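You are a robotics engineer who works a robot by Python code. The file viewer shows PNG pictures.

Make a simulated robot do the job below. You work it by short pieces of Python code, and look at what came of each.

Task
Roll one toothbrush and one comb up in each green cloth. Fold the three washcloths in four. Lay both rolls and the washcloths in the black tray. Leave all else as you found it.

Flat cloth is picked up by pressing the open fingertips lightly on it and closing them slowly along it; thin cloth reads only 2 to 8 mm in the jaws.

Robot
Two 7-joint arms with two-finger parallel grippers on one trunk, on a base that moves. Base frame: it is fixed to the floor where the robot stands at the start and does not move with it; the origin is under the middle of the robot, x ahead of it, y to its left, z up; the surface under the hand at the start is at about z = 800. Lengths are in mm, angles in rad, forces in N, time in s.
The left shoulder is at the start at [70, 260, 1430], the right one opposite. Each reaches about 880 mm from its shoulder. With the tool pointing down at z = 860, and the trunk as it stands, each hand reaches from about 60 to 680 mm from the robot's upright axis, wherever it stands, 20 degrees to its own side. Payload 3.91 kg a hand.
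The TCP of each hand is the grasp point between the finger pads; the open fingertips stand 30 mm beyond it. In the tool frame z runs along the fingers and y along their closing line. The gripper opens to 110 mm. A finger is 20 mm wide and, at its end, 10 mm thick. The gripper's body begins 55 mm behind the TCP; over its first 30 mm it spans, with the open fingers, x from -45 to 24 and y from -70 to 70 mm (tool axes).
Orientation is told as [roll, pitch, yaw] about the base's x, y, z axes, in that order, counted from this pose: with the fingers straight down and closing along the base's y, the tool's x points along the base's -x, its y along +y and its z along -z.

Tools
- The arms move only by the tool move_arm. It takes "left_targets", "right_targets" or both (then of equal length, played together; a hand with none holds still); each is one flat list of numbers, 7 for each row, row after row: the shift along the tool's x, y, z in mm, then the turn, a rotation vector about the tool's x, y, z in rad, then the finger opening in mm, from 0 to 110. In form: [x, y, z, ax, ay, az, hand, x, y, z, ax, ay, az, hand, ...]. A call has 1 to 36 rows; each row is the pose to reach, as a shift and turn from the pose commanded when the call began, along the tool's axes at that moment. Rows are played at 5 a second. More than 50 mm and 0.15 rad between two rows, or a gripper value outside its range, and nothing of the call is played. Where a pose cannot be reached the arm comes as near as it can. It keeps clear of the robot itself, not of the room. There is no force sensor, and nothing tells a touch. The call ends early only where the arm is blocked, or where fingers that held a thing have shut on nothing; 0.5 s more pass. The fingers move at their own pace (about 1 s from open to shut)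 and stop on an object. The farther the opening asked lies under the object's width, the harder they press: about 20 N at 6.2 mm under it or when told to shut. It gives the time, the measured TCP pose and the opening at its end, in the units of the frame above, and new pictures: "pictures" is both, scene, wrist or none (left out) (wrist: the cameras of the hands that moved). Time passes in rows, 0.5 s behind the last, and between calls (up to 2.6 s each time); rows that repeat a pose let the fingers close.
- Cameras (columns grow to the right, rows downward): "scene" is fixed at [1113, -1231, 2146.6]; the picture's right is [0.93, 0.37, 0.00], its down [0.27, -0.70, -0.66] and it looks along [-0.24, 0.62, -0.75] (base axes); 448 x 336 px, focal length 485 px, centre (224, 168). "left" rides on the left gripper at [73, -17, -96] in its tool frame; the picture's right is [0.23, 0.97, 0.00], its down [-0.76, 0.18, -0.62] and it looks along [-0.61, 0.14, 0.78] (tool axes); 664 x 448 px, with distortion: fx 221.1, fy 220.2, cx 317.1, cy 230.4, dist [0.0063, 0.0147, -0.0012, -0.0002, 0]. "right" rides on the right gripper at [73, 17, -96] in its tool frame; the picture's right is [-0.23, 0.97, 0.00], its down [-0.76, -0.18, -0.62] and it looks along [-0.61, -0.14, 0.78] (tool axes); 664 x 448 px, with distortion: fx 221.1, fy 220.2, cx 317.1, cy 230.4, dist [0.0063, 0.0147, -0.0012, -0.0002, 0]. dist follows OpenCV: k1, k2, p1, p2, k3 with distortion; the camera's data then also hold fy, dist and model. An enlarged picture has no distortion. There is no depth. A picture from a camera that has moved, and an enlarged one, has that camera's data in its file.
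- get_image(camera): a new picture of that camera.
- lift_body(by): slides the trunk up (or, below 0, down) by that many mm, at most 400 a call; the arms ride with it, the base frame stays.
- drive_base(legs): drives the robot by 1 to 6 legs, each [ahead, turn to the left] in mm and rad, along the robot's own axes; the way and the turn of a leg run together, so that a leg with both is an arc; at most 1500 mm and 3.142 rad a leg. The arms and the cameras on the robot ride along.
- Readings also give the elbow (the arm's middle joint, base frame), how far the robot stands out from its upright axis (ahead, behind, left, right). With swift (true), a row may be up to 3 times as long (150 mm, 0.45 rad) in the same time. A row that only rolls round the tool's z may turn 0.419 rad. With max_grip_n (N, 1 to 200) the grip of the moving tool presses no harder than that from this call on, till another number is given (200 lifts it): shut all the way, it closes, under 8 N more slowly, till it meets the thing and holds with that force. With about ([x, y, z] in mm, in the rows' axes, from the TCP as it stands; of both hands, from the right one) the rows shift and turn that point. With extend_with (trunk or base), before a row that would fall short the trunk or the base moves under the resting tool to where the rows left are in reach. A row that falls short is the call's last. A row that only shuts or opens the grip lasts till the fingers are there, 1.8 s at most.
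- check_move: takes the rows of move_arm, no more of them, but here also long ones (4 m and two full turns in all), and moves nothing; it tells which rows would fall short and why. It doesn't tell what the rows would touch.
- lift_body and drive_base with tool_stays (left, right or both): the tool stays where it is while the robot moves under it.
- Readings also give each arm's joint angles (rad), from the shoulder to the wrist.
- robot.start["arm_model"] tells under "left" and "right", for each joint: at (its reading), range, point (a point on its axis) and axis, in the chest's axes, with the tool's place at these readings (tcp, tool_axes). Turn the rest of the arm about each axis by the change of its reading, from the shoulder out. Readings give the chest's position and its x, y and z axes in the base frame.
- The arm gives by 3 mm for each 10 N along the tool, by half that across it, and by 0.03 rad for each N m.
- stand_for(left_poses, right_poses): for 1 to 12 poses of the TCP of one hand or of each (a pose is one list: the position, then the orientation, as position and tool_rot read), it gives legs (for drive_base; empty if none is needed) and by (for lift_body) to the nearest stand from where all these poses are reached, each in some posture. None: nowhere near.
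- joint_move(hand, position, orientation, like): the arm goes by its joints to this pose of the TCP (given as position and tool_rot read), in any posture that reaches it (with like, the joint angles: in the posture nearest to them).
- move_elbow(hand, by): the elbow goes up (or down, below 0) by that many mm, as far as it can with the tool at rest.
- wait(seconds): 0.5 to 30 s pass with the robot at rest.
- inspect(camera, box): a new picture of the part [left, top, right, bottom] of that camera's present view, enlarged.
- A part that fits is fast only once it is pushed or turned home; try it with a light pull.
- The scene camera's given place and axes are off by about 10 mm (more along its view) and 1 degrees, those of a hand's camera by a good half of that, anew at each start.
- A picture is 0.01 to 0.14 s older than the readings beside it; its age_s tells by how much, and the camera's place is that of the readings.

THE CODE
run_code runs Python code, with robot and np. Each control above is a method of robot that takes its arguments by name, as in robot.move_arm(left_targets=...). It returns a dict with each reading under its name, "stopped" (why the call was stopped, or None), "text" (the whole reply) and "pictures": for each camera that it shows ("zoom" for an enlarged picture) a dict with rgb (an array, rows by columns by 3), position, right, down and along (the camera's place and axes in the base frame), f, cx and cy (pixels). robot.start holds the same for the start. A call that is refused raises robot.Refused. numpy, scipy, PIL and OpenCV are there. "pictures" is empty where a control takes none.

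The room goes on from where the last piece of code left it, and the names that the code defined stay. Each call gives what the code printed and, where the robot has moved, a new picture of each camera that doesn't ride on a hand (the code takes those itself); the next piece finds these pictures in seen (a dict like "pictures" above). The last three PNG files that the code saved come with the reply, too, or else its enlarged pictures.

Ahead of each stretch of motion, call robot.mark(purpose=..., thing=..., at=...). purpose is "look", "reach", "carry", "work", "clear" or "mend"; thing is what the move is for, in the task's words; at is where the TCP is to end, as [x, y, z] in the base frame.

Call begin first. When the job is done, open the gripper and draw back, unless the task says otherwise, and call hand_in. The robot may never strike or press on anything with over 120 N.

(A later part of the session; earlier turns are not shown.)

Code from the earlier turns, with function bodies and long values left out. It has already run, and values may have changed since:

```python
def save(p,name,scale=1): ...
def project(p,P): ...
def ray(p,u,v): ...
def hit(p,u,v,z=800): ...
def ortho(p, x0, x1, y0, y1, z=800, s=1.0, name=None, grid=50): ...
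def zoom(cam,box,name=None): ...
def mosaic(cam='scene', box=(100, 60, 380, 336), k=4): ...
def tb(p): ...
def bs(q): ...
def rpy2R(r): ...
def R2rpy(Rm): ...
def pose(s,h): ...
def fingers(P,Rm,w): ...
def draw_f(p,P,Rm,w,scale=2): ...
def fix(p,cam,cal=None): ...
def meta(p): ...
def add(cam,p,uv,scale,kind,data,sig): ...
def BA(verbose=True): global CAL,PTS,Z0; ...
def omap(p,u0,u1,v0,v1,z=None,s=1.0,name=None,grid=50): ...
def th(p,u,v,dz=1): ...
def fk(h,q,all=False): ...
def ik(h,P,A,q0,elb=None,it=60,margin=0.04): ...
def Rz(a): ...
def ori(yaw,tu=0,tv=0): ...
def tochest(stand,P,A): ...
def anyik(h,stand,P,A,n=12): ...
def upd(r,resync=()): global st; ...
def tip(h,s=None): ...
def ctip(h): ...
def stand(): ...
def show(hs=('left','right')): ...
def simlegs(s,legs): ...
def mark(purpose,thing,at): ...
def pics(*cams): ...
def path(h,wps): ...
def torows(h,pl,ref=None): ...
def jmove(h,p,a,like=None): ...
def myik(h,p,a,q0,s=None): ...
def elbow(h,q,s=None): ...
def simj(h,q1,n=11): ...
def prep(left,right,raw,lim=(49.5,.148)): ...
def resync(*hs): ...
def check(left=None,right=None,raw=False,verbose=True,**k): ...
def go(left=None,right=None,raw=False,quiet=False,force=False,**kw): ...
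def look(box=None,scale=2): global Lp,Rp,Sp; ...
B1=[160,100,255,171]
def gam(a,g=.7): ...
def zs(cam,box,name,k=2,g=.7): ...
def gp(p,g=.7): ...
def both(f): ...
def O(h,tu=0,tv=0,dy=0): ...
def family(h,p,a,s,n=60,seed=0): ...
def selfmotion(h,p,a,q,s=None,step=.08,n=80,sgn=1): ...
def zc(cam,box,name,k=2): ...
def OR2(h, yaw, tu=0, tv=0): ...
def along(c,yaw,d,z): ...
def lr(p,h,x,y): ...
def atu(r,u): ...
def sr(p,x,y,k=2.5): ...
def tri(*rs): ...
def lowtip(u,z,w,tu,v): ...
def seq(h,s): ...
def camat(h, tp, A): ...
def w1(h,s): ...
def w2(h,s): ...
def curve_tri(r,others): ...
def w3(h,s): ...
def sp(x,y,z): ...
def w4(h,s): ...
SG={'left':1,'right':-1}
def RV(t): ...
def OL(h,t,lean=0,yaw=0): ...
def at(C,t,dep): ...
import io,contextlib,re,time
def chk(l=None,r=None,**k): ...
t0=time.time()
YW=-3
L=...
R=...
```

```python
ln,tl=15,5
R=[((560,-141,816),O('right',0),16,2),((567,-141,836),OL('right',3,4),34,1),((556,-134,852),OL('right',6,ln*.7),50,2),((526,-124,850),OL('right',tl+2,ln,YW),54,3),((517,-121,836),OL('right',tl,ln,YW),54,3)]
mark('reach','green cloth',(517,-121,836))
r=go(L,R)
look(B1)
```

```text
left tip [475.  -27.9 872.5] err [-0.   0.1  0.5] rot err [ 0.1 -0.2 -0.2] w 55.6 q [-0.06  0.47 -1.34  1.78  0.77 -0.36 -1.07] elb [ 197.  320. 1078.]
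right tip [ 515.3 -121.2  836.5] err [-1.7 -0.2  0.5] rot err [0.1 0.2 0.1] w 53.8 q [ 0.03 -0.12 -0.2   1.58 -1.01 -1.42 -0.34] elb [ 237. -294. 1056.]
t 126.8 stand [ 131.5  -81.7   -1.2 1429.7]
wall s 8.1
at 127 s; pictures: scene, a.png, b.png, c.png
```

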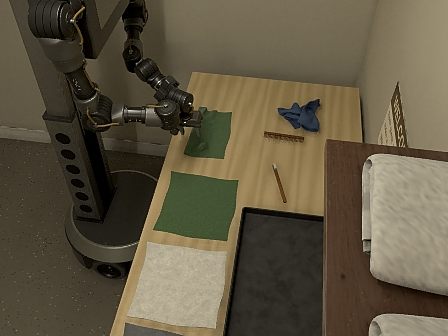

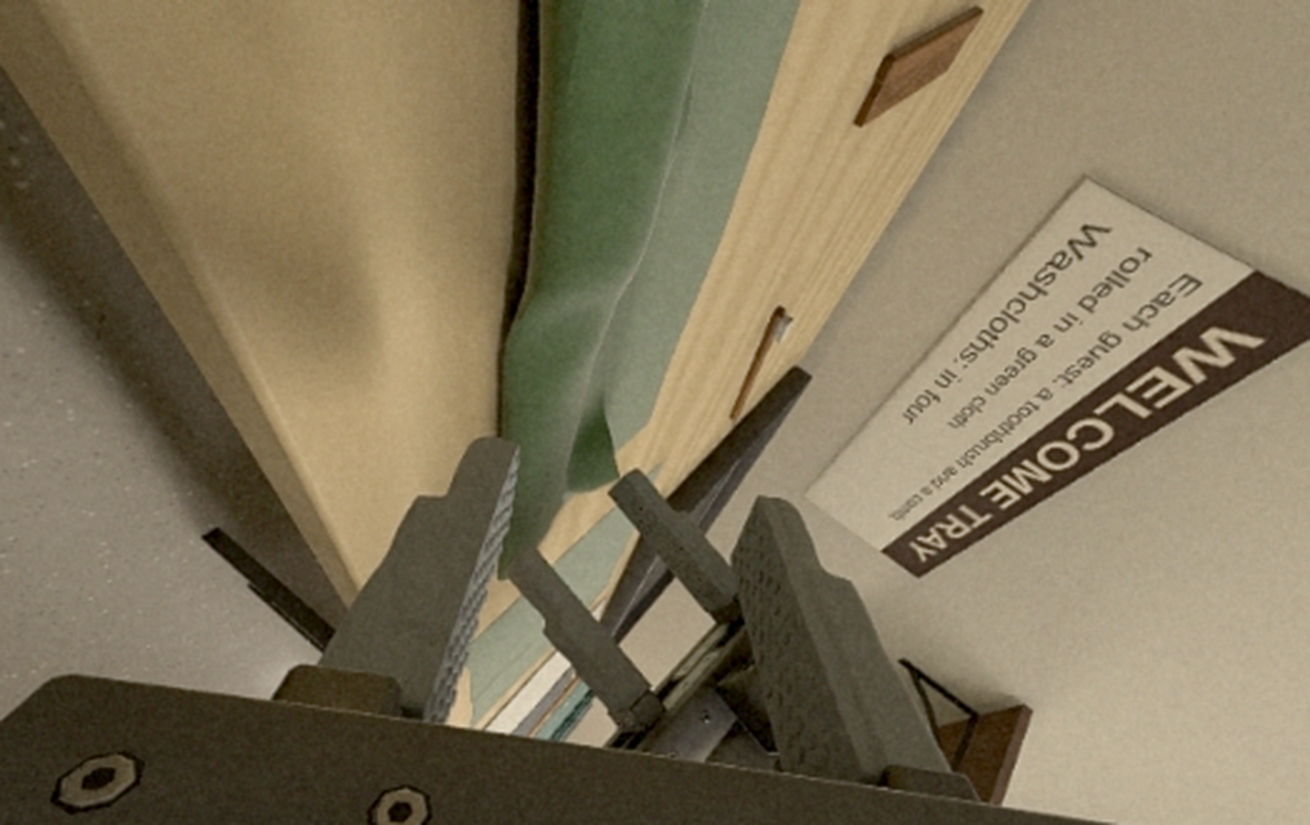

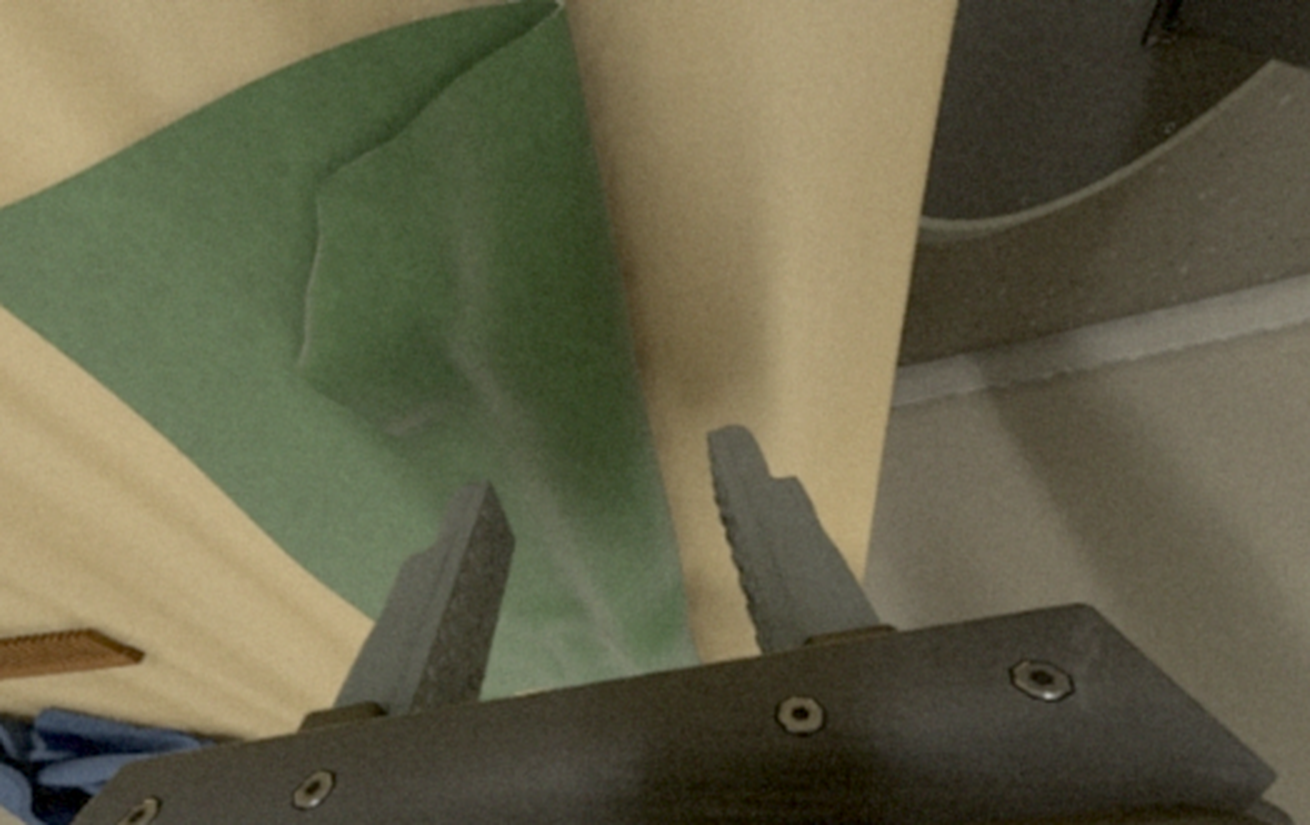

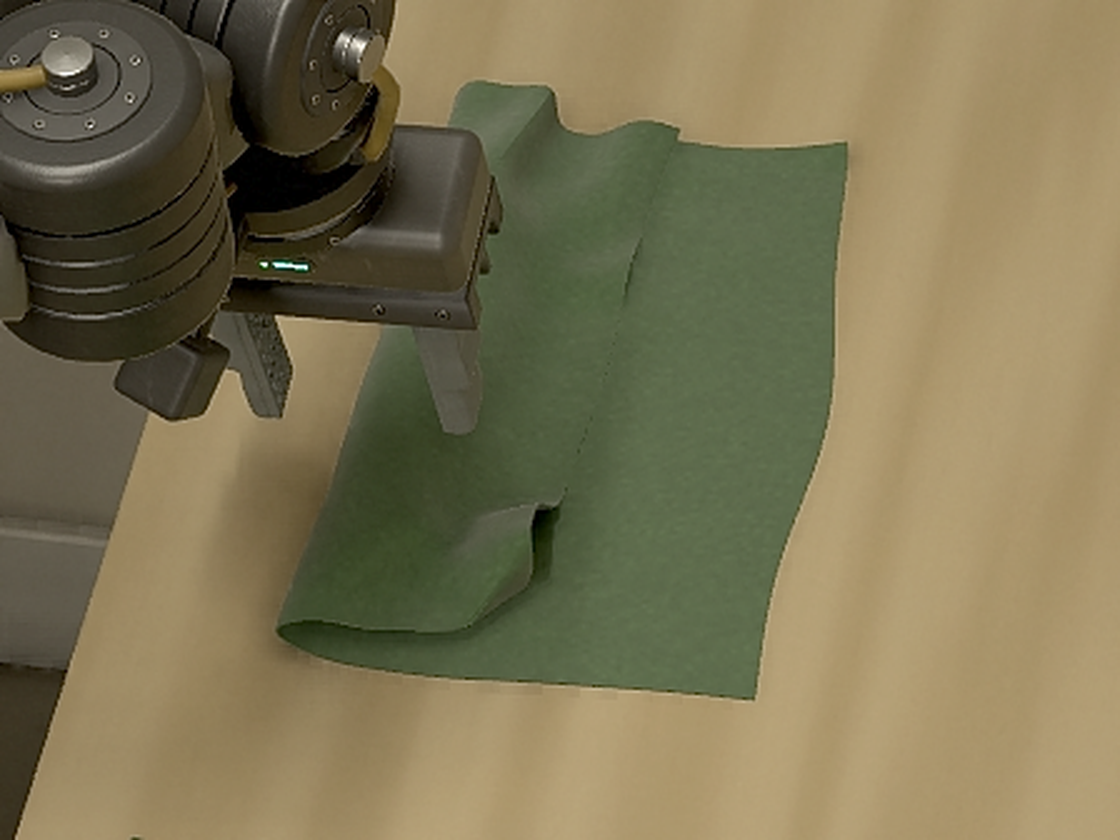

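```python
for p in [(278,630),(330,500),(375,350),(456,100)]: print('rear',sp(*p,810))
for p in [(565,490),(600,390),(630,290),(680,128)]: print('lip',sp(*p,803))
def wp_(p,h,x,y,z):
    o,d=lr(p,h,x,y); return (o+d*(z-o[2])/d[2]).round(1)
for p in [(565,5),(625,270),(665,500),(695,660)]: print('Rrear',wp_(Rp,'right',*p,810))
for p in [(465,350),(540,520),(620,650)]: print('Rvalley',wp_(Rp,'right',*p,803))
for p in [(540,50),(525,290),(503,400)]: print('Lrear',wp_(Lp,'left',*p,805))
print(sp(847,143,801),sp(755,699,801))
```

```text
rear [ 499.9 -204.8  810. ]
rear [ 505.1 -143.9  810. ]
rear [506.5 -71.  810. ]
rear [511.   59.3 810. ]
lip [ 579.9 -120.6  803. ]
lip [583.8 -71.6 803. ]
lip [586.  -21.1 803. ]
lip [590.4  64.5 803. ]
Rrear [ 498.4 -201.8  810. ]
Rrear [ 499.4 -160.2  810. ]
Rrear [505.3 -86.4 810. ]
Rrear [513.5  27.7 810. ]
Rvalley [ 546.5 -148.5  803. ]
Rvalley [552.5 -80.7 803. ]
Rvalley [550.1  21.  803. ]
Lrear [512.1  26.2 805. ]
Lrear [511.1 -26.6 805. ]
Lrear [502.8 -64.8 805. ]
[649.7  67.9 801. ] [ 655.8 -203.4  801. ]
at 127 s; pictures: none, as the robot has not moved
```

```python
A=OL('right',2.5,15,YW); P=(522,-120,805.2)
R=[((521,-120.5,818),OL('right',3.5,15,YW),52,2),(P,A,50,2),(P,A,46,1),(P,A,42,1),(P,A,38,1),(P,A,34,1),(P,A,30,1),(P,A,25,1)]
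mark('reach','green cloth',P)
r=go(None,R,max_grip_n=12)
look(B1)
```

```text
right tip [ 520.3 -120.2  805.1] err [-1.7 -0.2 -0.1] rot err [-0.2 -0.2  0.2] w 31.7 q [ 0.08 -0.05 -0.31  1.44 -0.9  -1.31 -0.35] elb [ 257. -314. 1056.]
t 129.9 stand [ 131.6  -81.7   -1.2 1429.6]
wall s 12.4
at 130 s; pictures: scene, a.png, b.png, c.png
```

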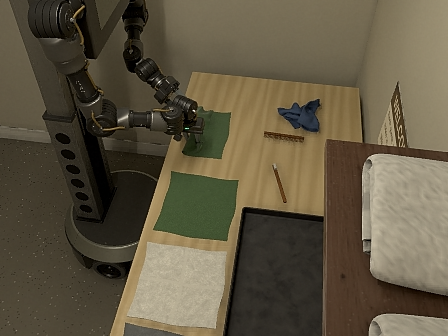

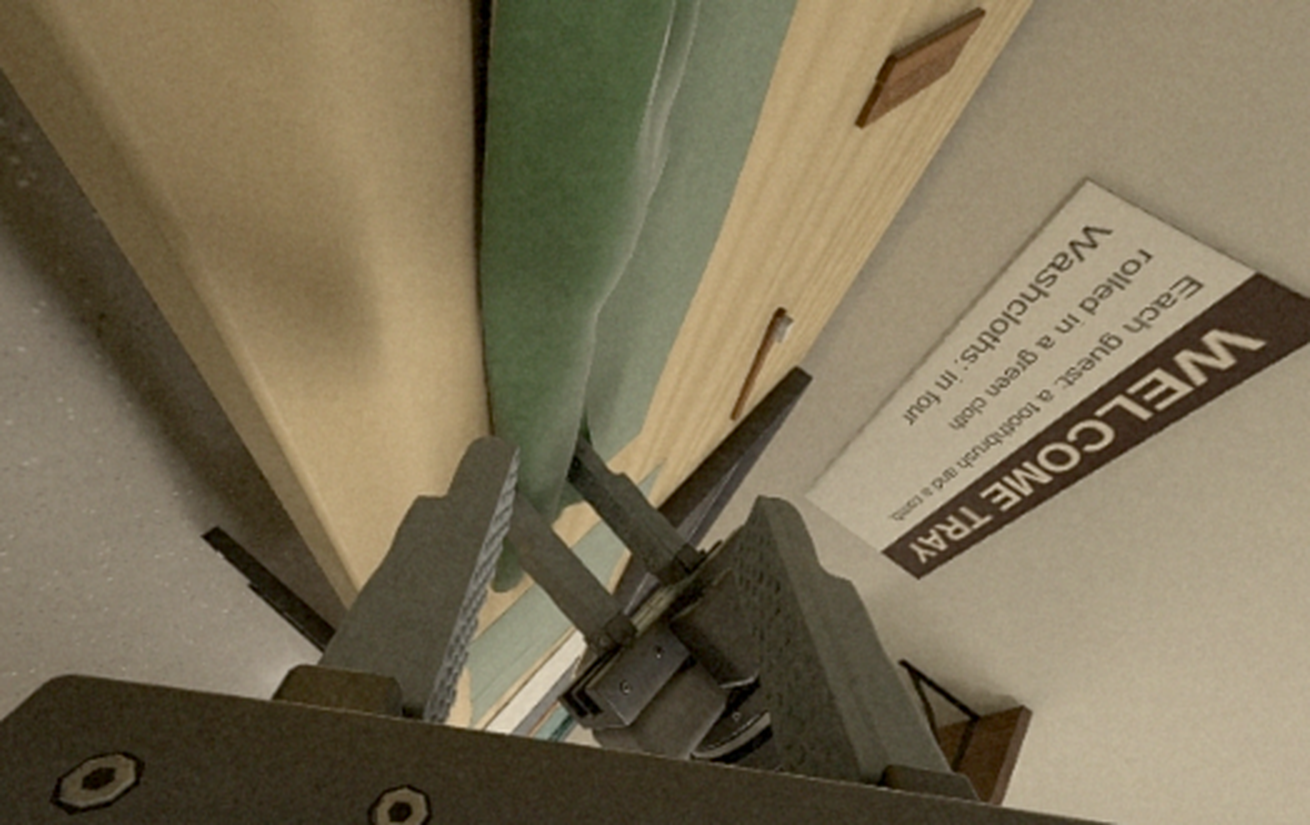

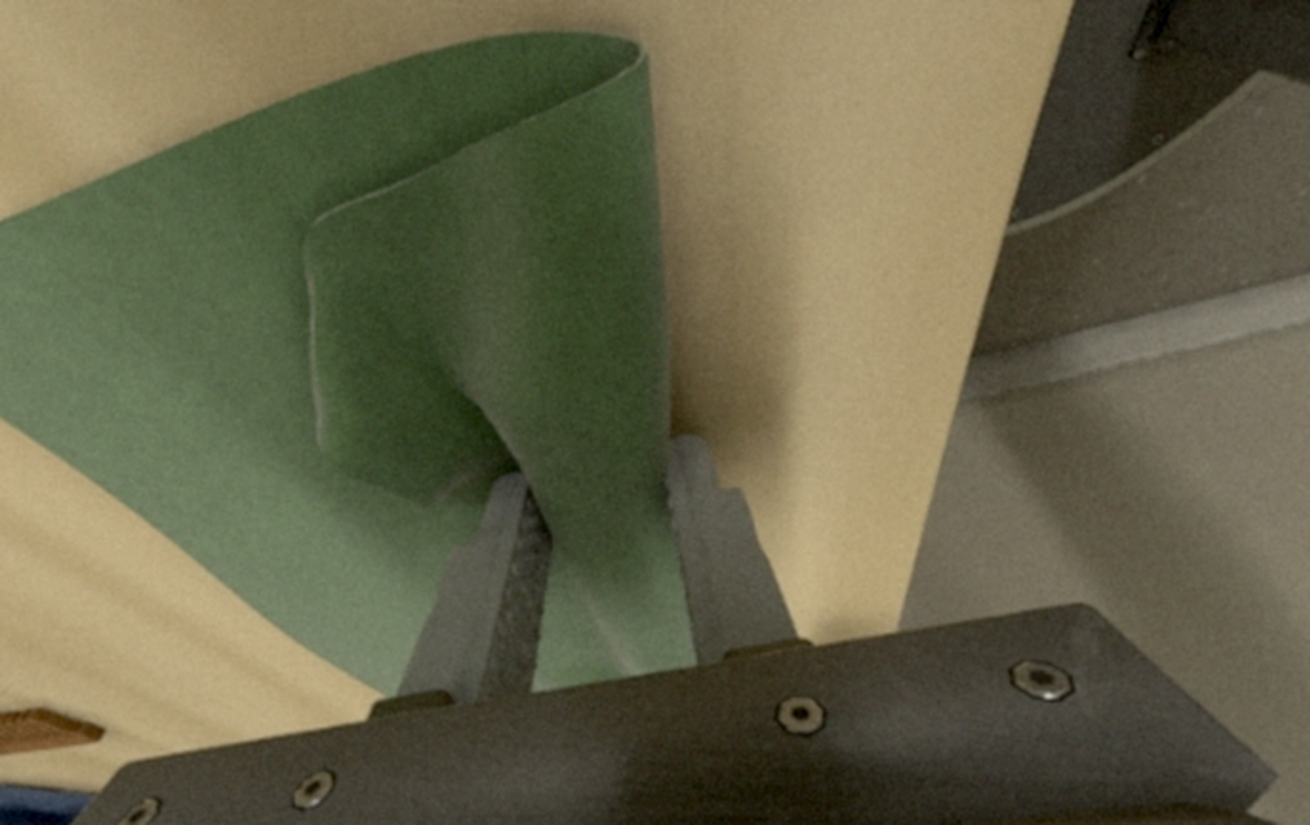

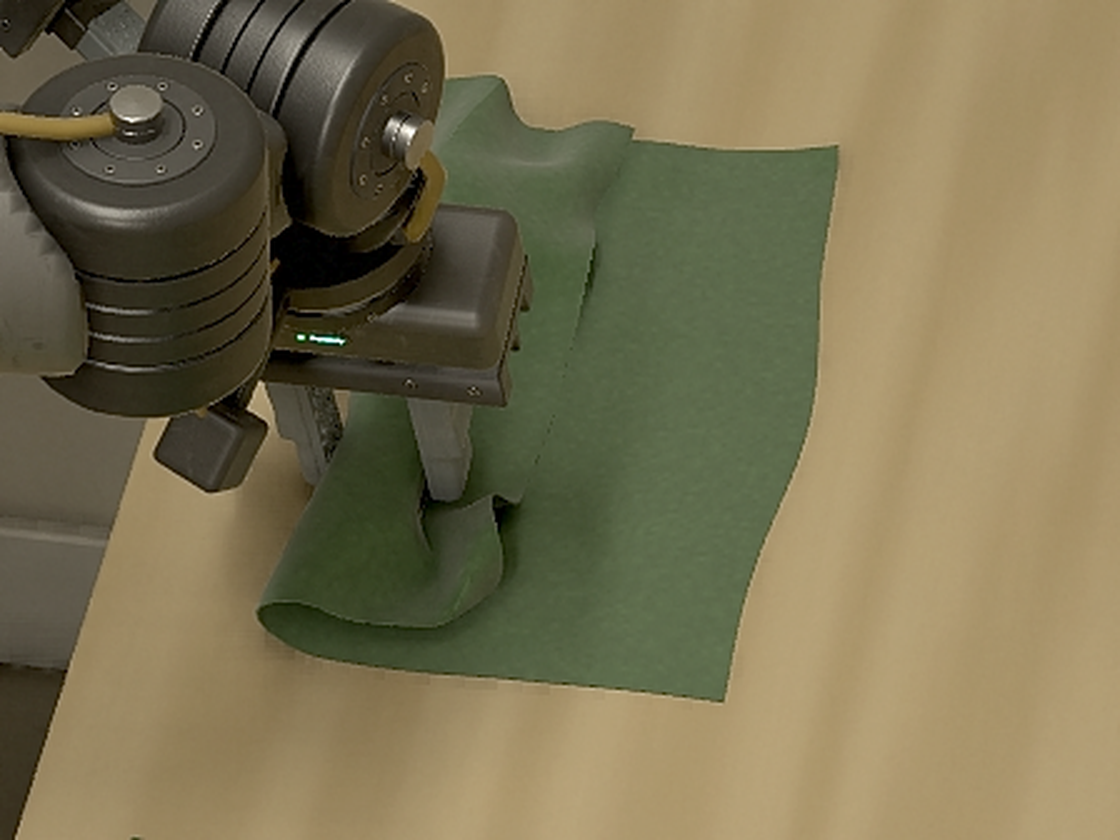

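```python
R=[(at((522,-120,822),0,5),OL('right',0,15,YW),25,2),(at((522,-120,840),-11,5),OL('right',-11,15,YW),25,2),(at((522,-120,848),-22,5),OL('right',-22,15,YW),25,2)]
L=[((475,-29,869),OL('left',61,25,-1),56,2),((476,-30,866),OL('left',65,25,-2),56,2),((478,-31,864),OL('left',68,25,YW),56,2)]
mark('work','green cloth',R[-1][0])
r=go(L,R)
look(B1)
```

```text
left tip [478.8 -31.  863.7] err [ 0.8  0.  -0.3] rot err [ 0.2 -0.2 -0.1] w 55.6 q [-0.06  0.44 -1.36  1.62  0.8  -0.11 -1.08] elb [ 197.  310. 1074.]
right tip [ 519.3 -119.6  843.4] err [-0.9  0.4  0. ] rot err [-0.   0.3  0.1] w 30.4 q [ 0.91  0.15 -1.53  1.11 -1.23 -0.09  0.93] elb [ 494. -376. 1197.]
t 133.4 stand [ 132.1  -81.3   -1.2 1429.6]
wall s 23.4
at 134 s; pictures: scene, a.png, b.png, c.png
```

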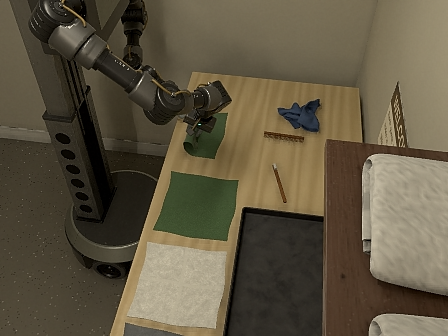

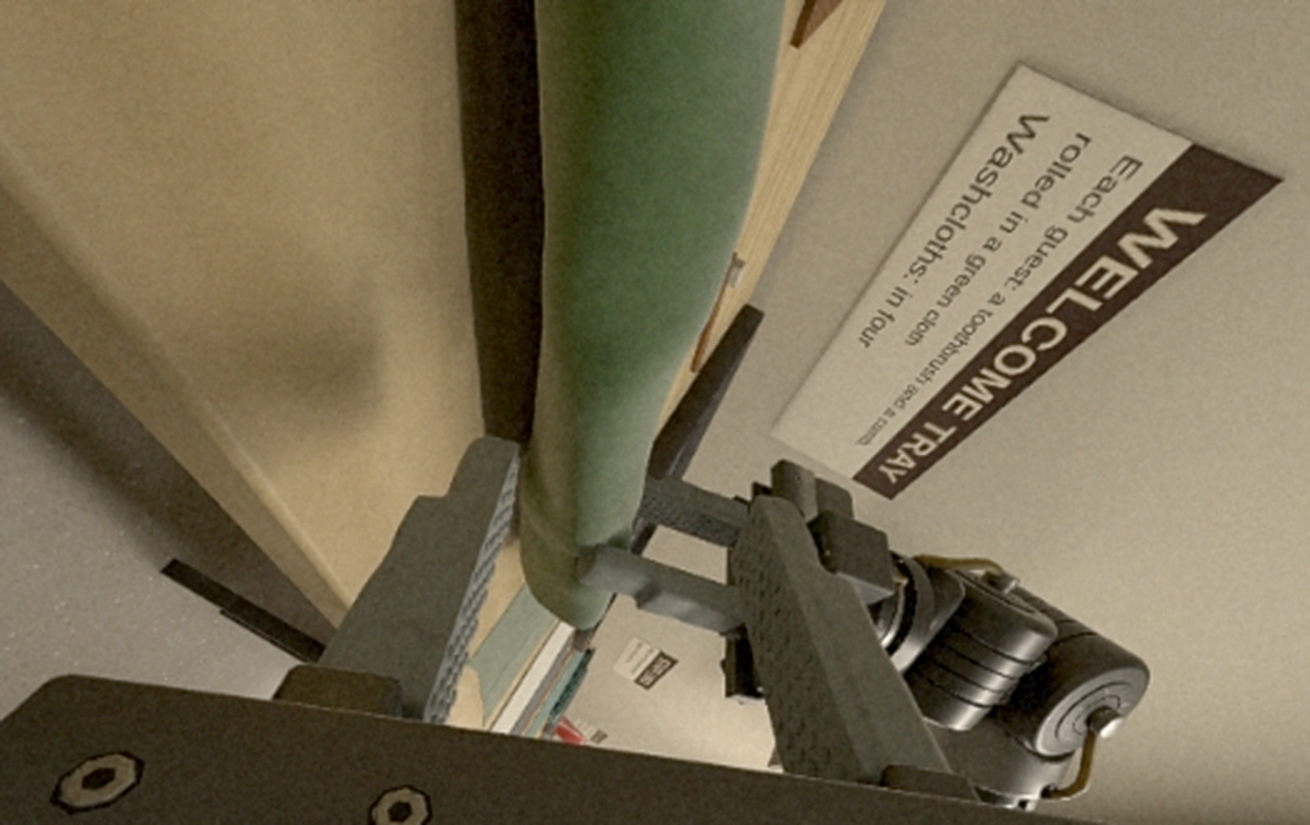

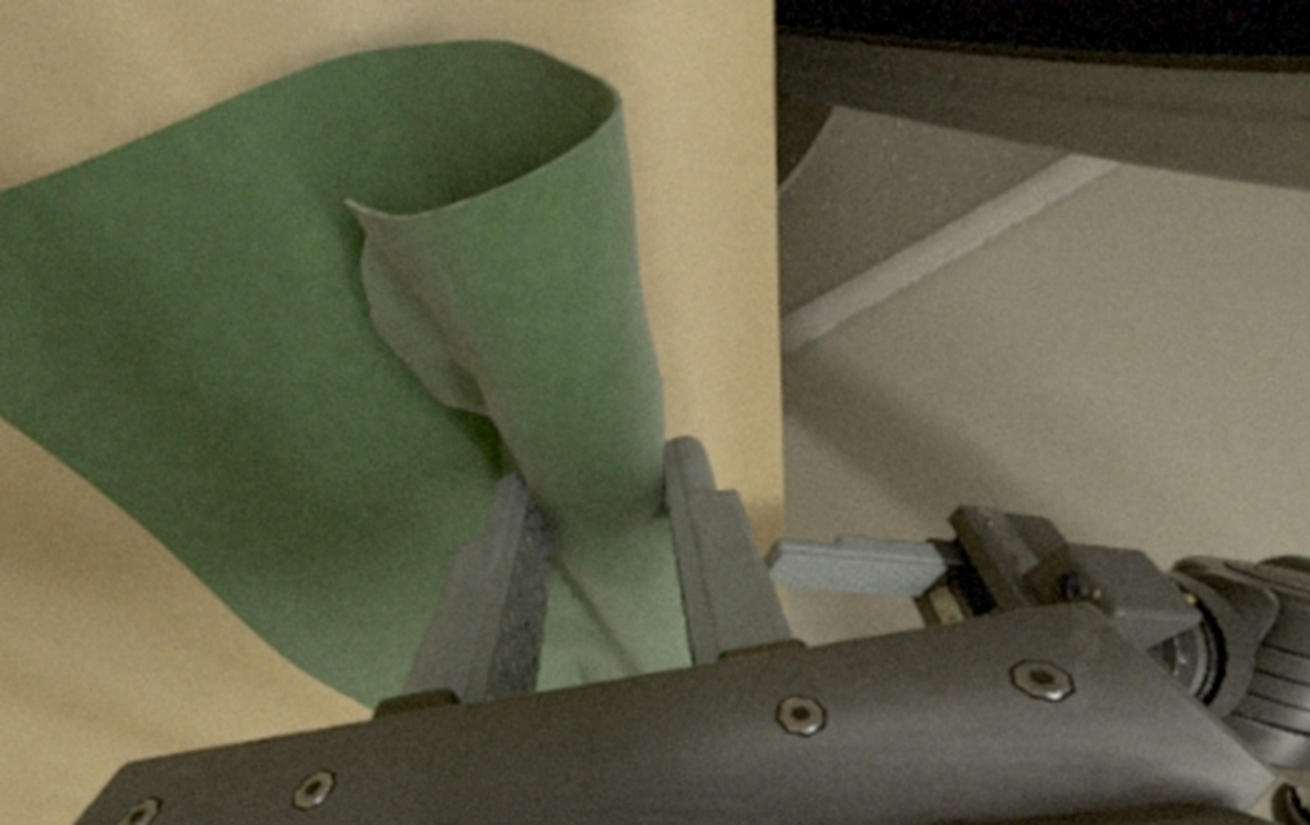

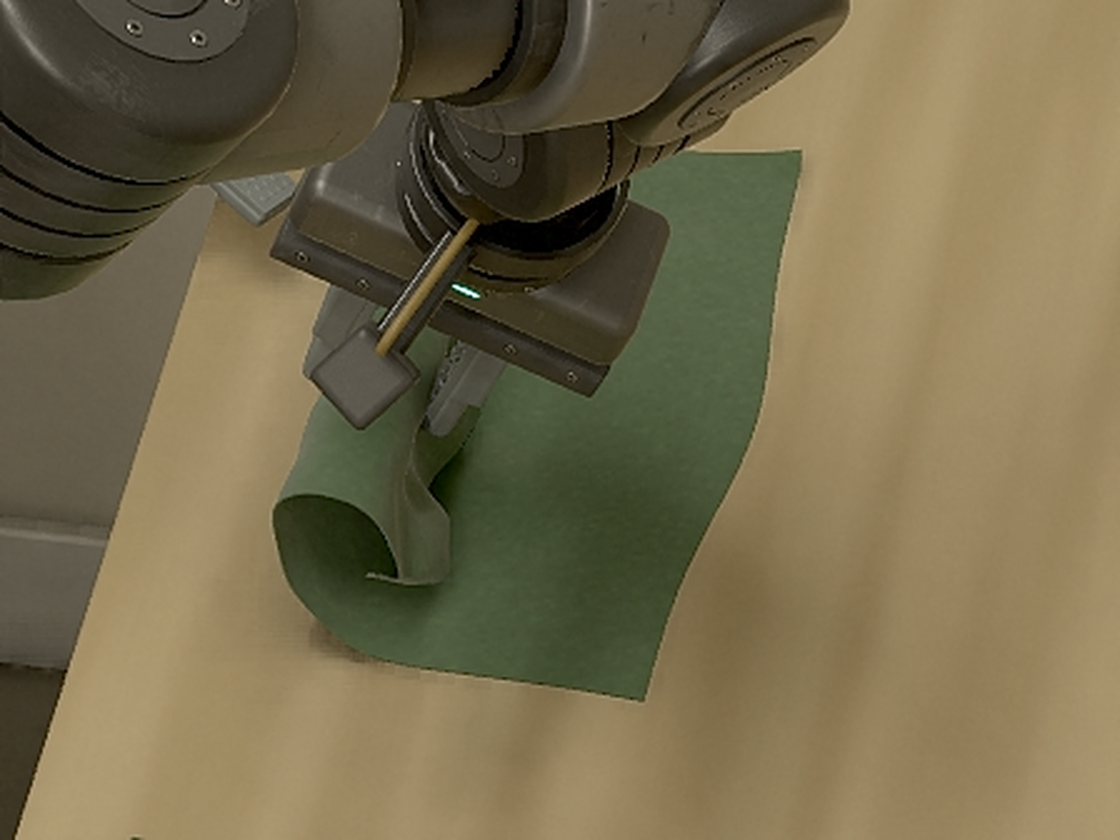

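```python
for p in [(783,5),(760,170),(720,270),(680,370),(650,450),(635,510)]:
    o,d=lr(Lp,'left',*p); print('top',[ (o+d*(u-o[0])/d[0]).round(0) for u in (515,525)])
for p in [(537,5),(545,170),(542,350),(525,450),(522,550)]:
    o,d=lr(Lp,'left',*p); print('bot',[ (o+d*(u-o[0])/d[0]).round(0) for u in (505,515)])
print(sp(801,151,801),sp(644,701,801))
save(gp(Lp),'a.png',2); save(gp(Rp),'b.png',2)
```

```text
top [array([515.,  47., 851.]), array([525.,  43., 849.])]
top [array([515.,  28., 857.]), array([525.,  22., 855.])]
top [array([515.,   8., 856.]), array([525.,   1., 855.])]
top [array([515., -20., 856.]), array([525., -30., 854.])]
top [array([515., -54., 856.]), array([525., -67., 854.])]
top [array([515., -89., 858.]), array([ 525., -105.,  857.])]
bot [array([505.,  38., 817.]), array([515.,  33., 811.])]
bot [array([505.,  16., 820.]), array([515.,   9., 814.])]
bot [array([505., -27., 822.]), array([515., -39., 816.])]
bot [array([505., -74., 817.]), array([515., -90., 812.])]
bot [array([ 505., -152.,  818.]), array([ 515., -176.,  812.])]
[634.2  61.2 801. ] [ 620.5 -209.6  801. ]
at 134 s; pictures: a.png, b.png
```

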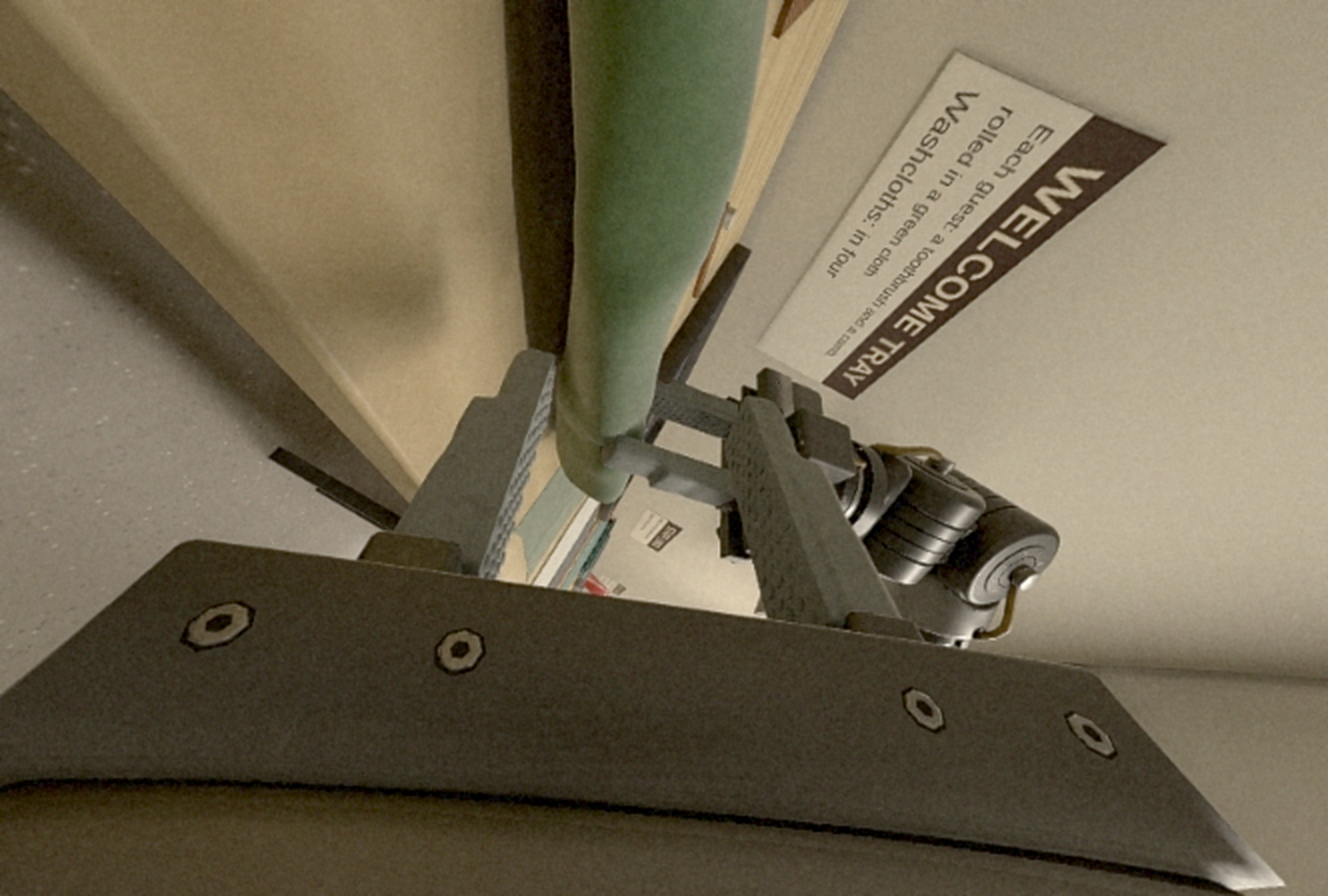

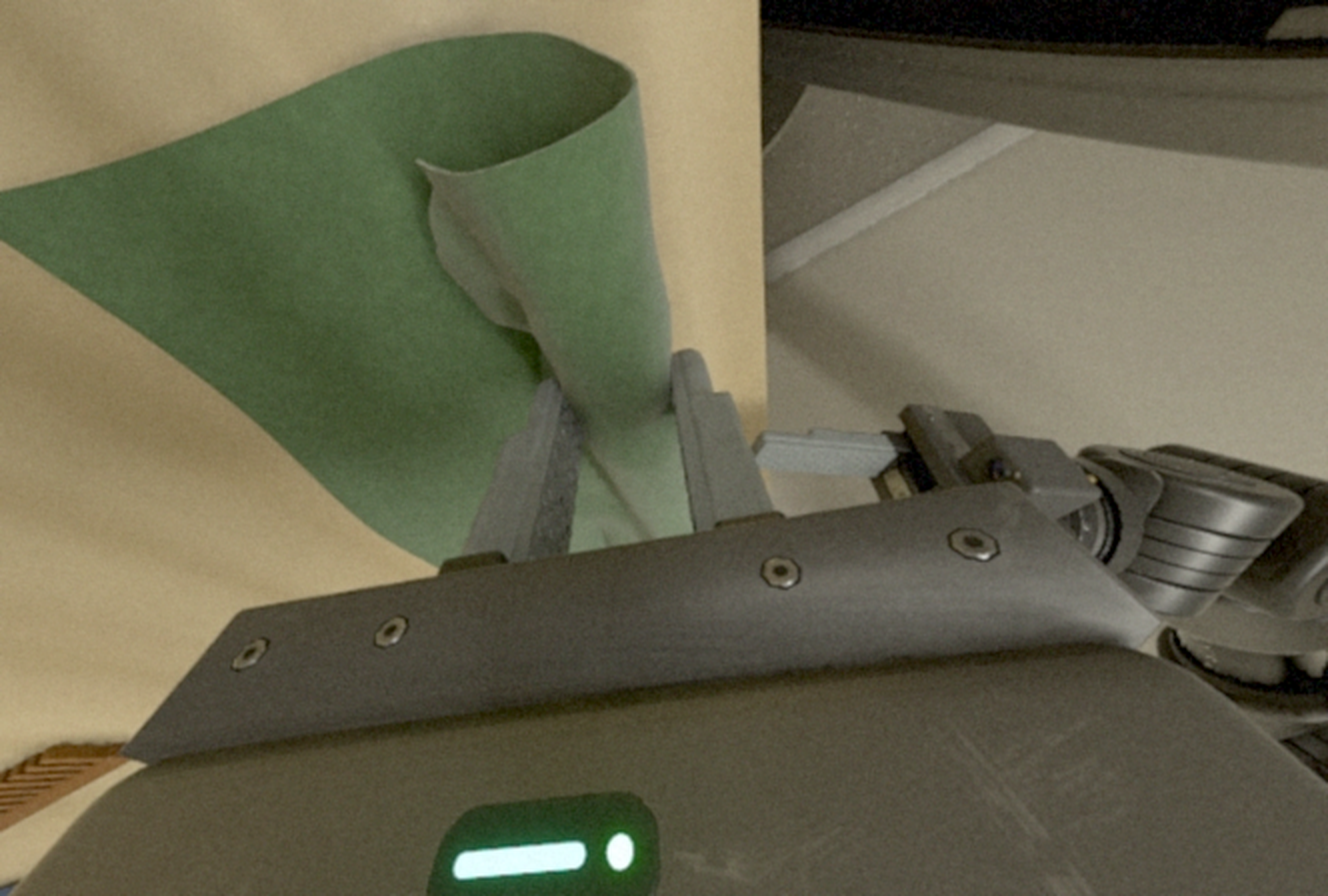

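```python
R=[((521,-120,846),OL('right',0,15,YW),25,3),((520,-120,849),OL('right',28,15,YW),25,3),((516,-120,850),OL('right',54,15,YW),25,4)]
L=[((462,-29,862),OL('left',64,25,YW),48,3),((442,-28,856),OL('left',59,25,YW),42,3),((432,-28,850),OL('left',55,25,YW),38,4)]
mark('work','green cloth',R[-1][0])
r=go(L,R)
look(B1)
```

```text
left tip [432.4 -27.3 849.7] err [ 0.4  0.7 -0.3] rot err [ 0.1 -0.1 -0.1] w 39.0 q [-0.11  0.49 -1.36  1.76  0.74 -0.32 -1.05] elb [ 180.  329. 1083.]
right tip [ 514.9 -120.2  849.7] err [-1.1 -0.2 -0.3] rot err [-0.1  0.2  0.2] w 29.1 q [ 0.04  0.27 -1.38  1.62  0.93 -0.58 -1.11] elb [ 216. -415. 1057.]
t 137.9 stand [ 132.   -81.4   -1.2 1429.8]
wall s 30.8
at 138 s; pictures: scene, a.png, b.png, c.png
```

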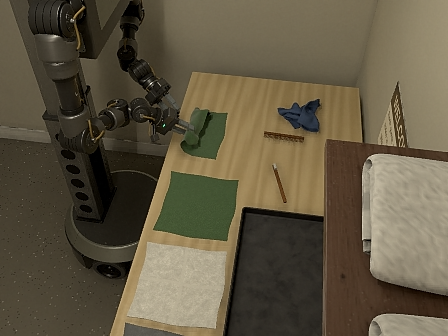

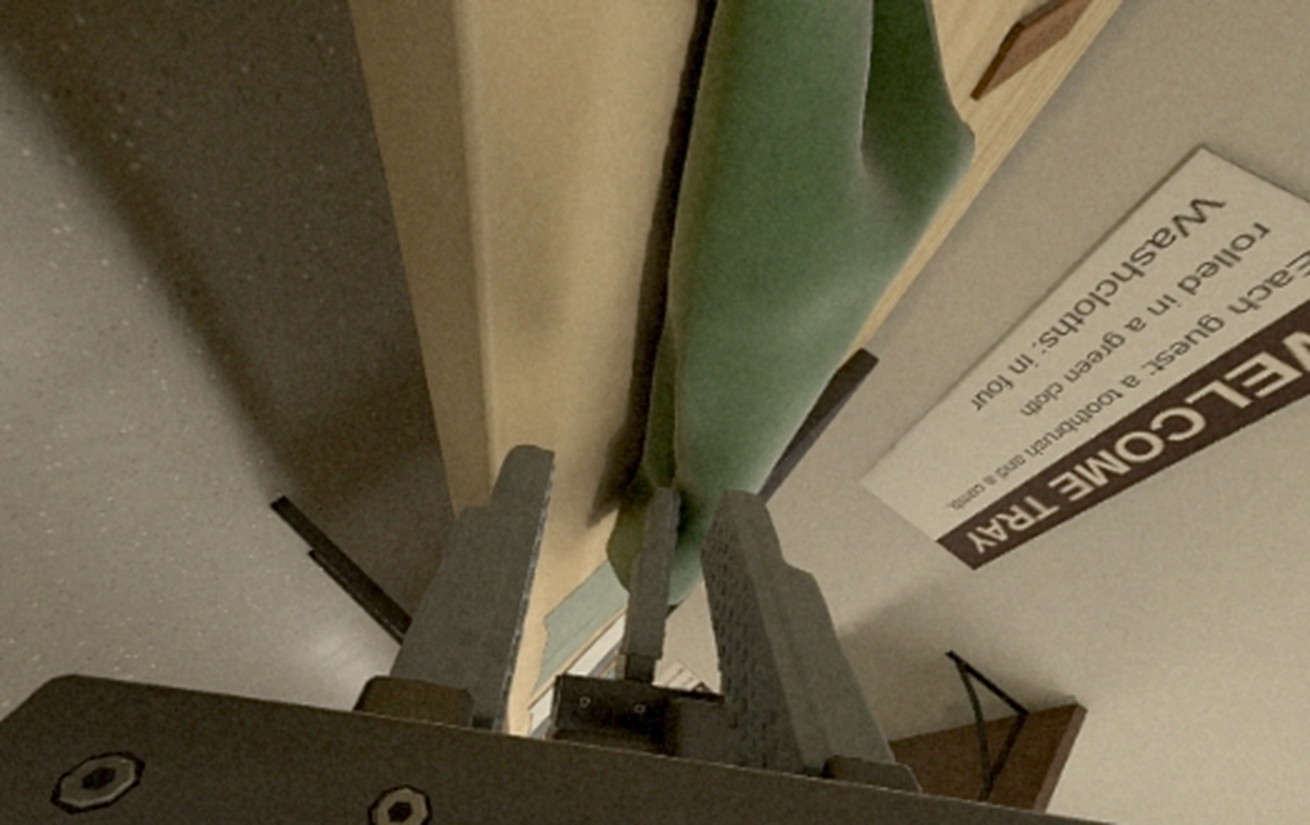

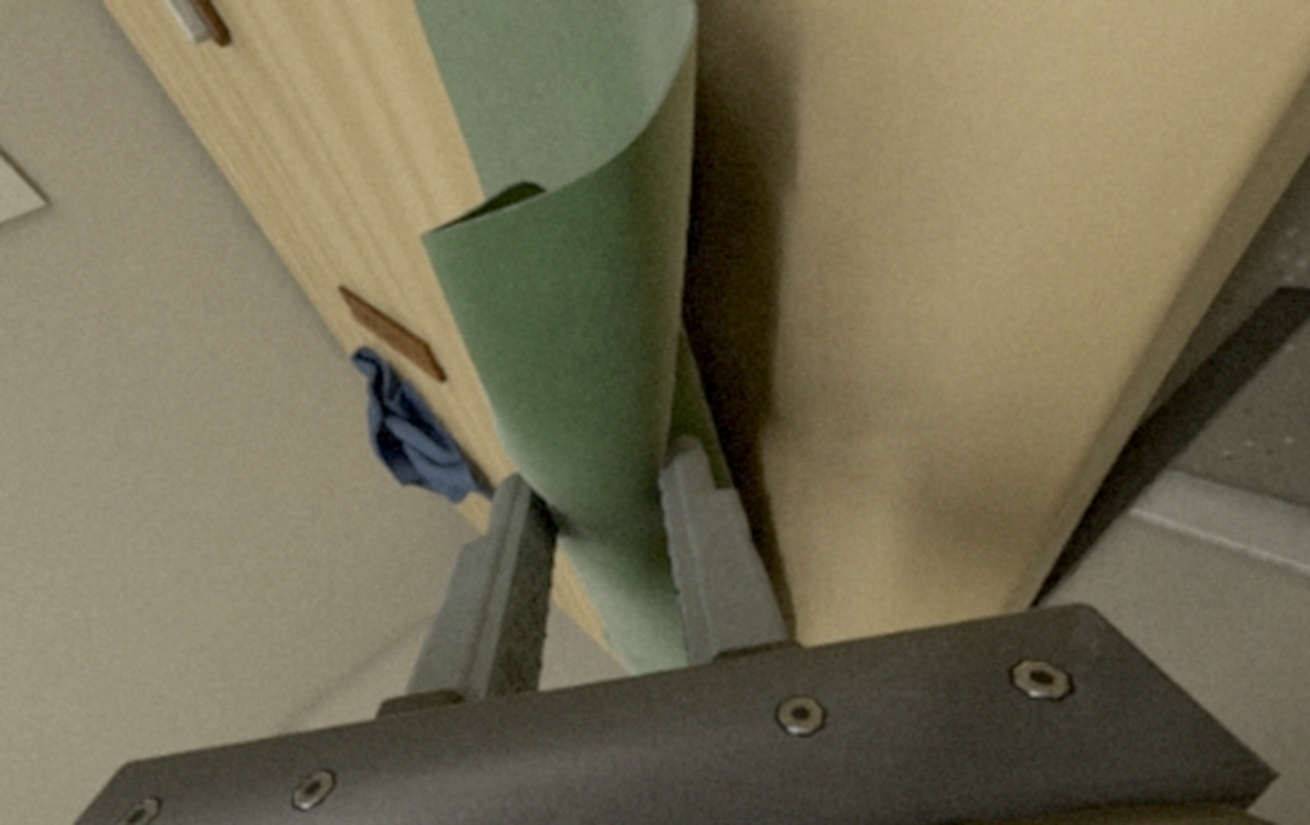

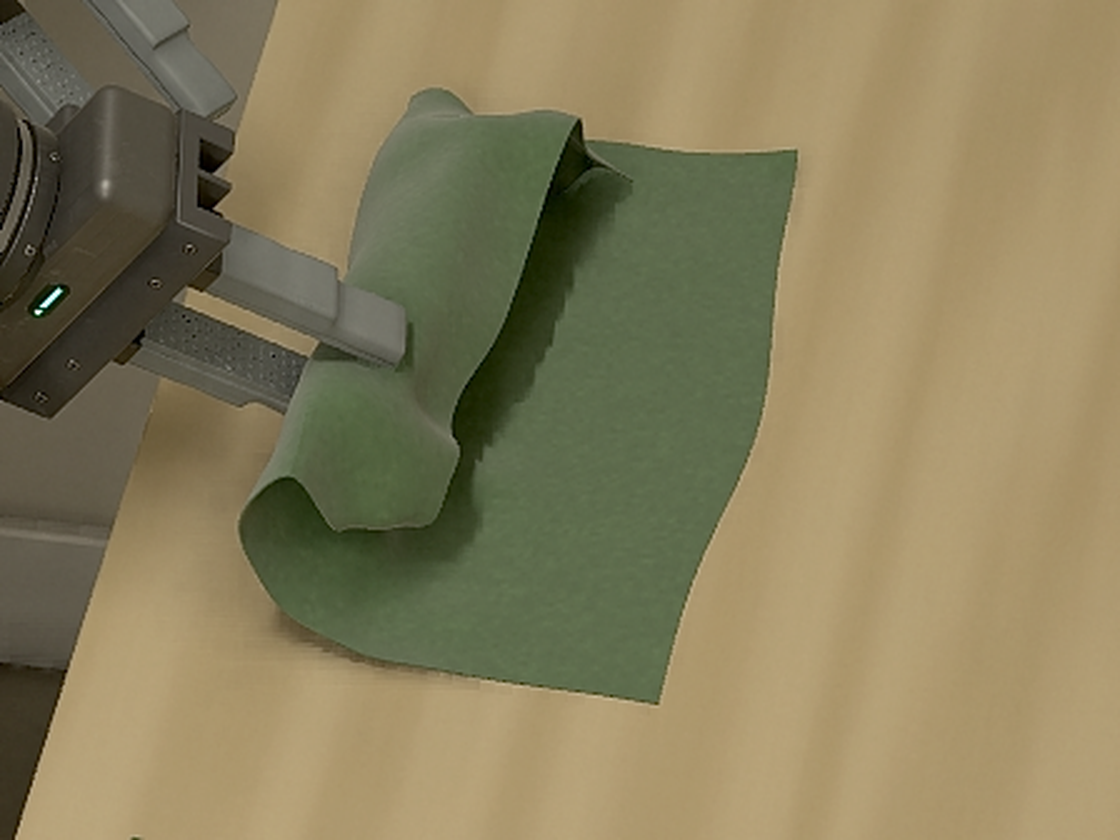

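```python
for te in (-45,-40,-35):
    R=[((519,-120,858),OL('right',28,15,YW),15,3),((520,-120,865),OL('right',-2,15,YW),15,4),((512,-120,866),OL('right',-25,15,YW),15,3),((502,-120,860),OL('right',te,15,YW),15,3)]
    R2=R+[((498,-120,835),OL('right',te,15,YW),15,2),((470,-120,818),OL('right',te,15,YW),15,2)]
    print(te,chk(None,R2))
```

```text
-45 (True, '18 rows: every row is in reach')
-40 (True, '18 rows: every row is in reach')
-35 (True, '18 rows: every row is in reach')
at 138 s; pictures: scene
```

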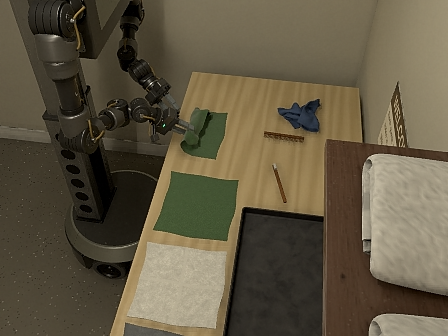

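```python
te=-45
R=[((519,-120,858),OL('right',28,15,YW),15,3),((520,-120,865),OL('right',-2,15,YW),15,4),((512,-120,866),OL('right',-25,15,YW),15,3),((502,-120,860),OL('right',te,15,YW),15,3)]
L=[((426,-28,849),OL('left',54,25,YW),38,3),((418,-29,847),OL('left',52,25,YW),38,4),((413,-30,846),OL('left',50,25,YW),38,3),((411,-30,845),OL('left',49,25,YW),38,3)]
mark('work','green cloth',R[-1][0])
r=go(L,R)
look(B1)
```

```text
left tip [411.3 -30.4 845.3] err [ 0.3 -0.4  0.3] rot err [ 0.1 -0.1  0. ] w 39.0 q [-0.11  0.5  -1.38  1.81  0.72 -0.43 -1.02] elb [ 178.  332. 1085.]
right tip [ 501.  -120.6  860.3] err [-1.  -0.6  0.3] rot err [-0.3  0.1  0.2] w 29.1 q [ 1.09 -0.12 -2.23  0.68 -1.04  0.9   1.03] elb [ 518. -282. 1240.]
t 143.6 stand [ 131.6  -82.5   -1.2 1430.3]
wall s 36.9
at 144 s; pictures: scene, a.png, b.png, c.png
```

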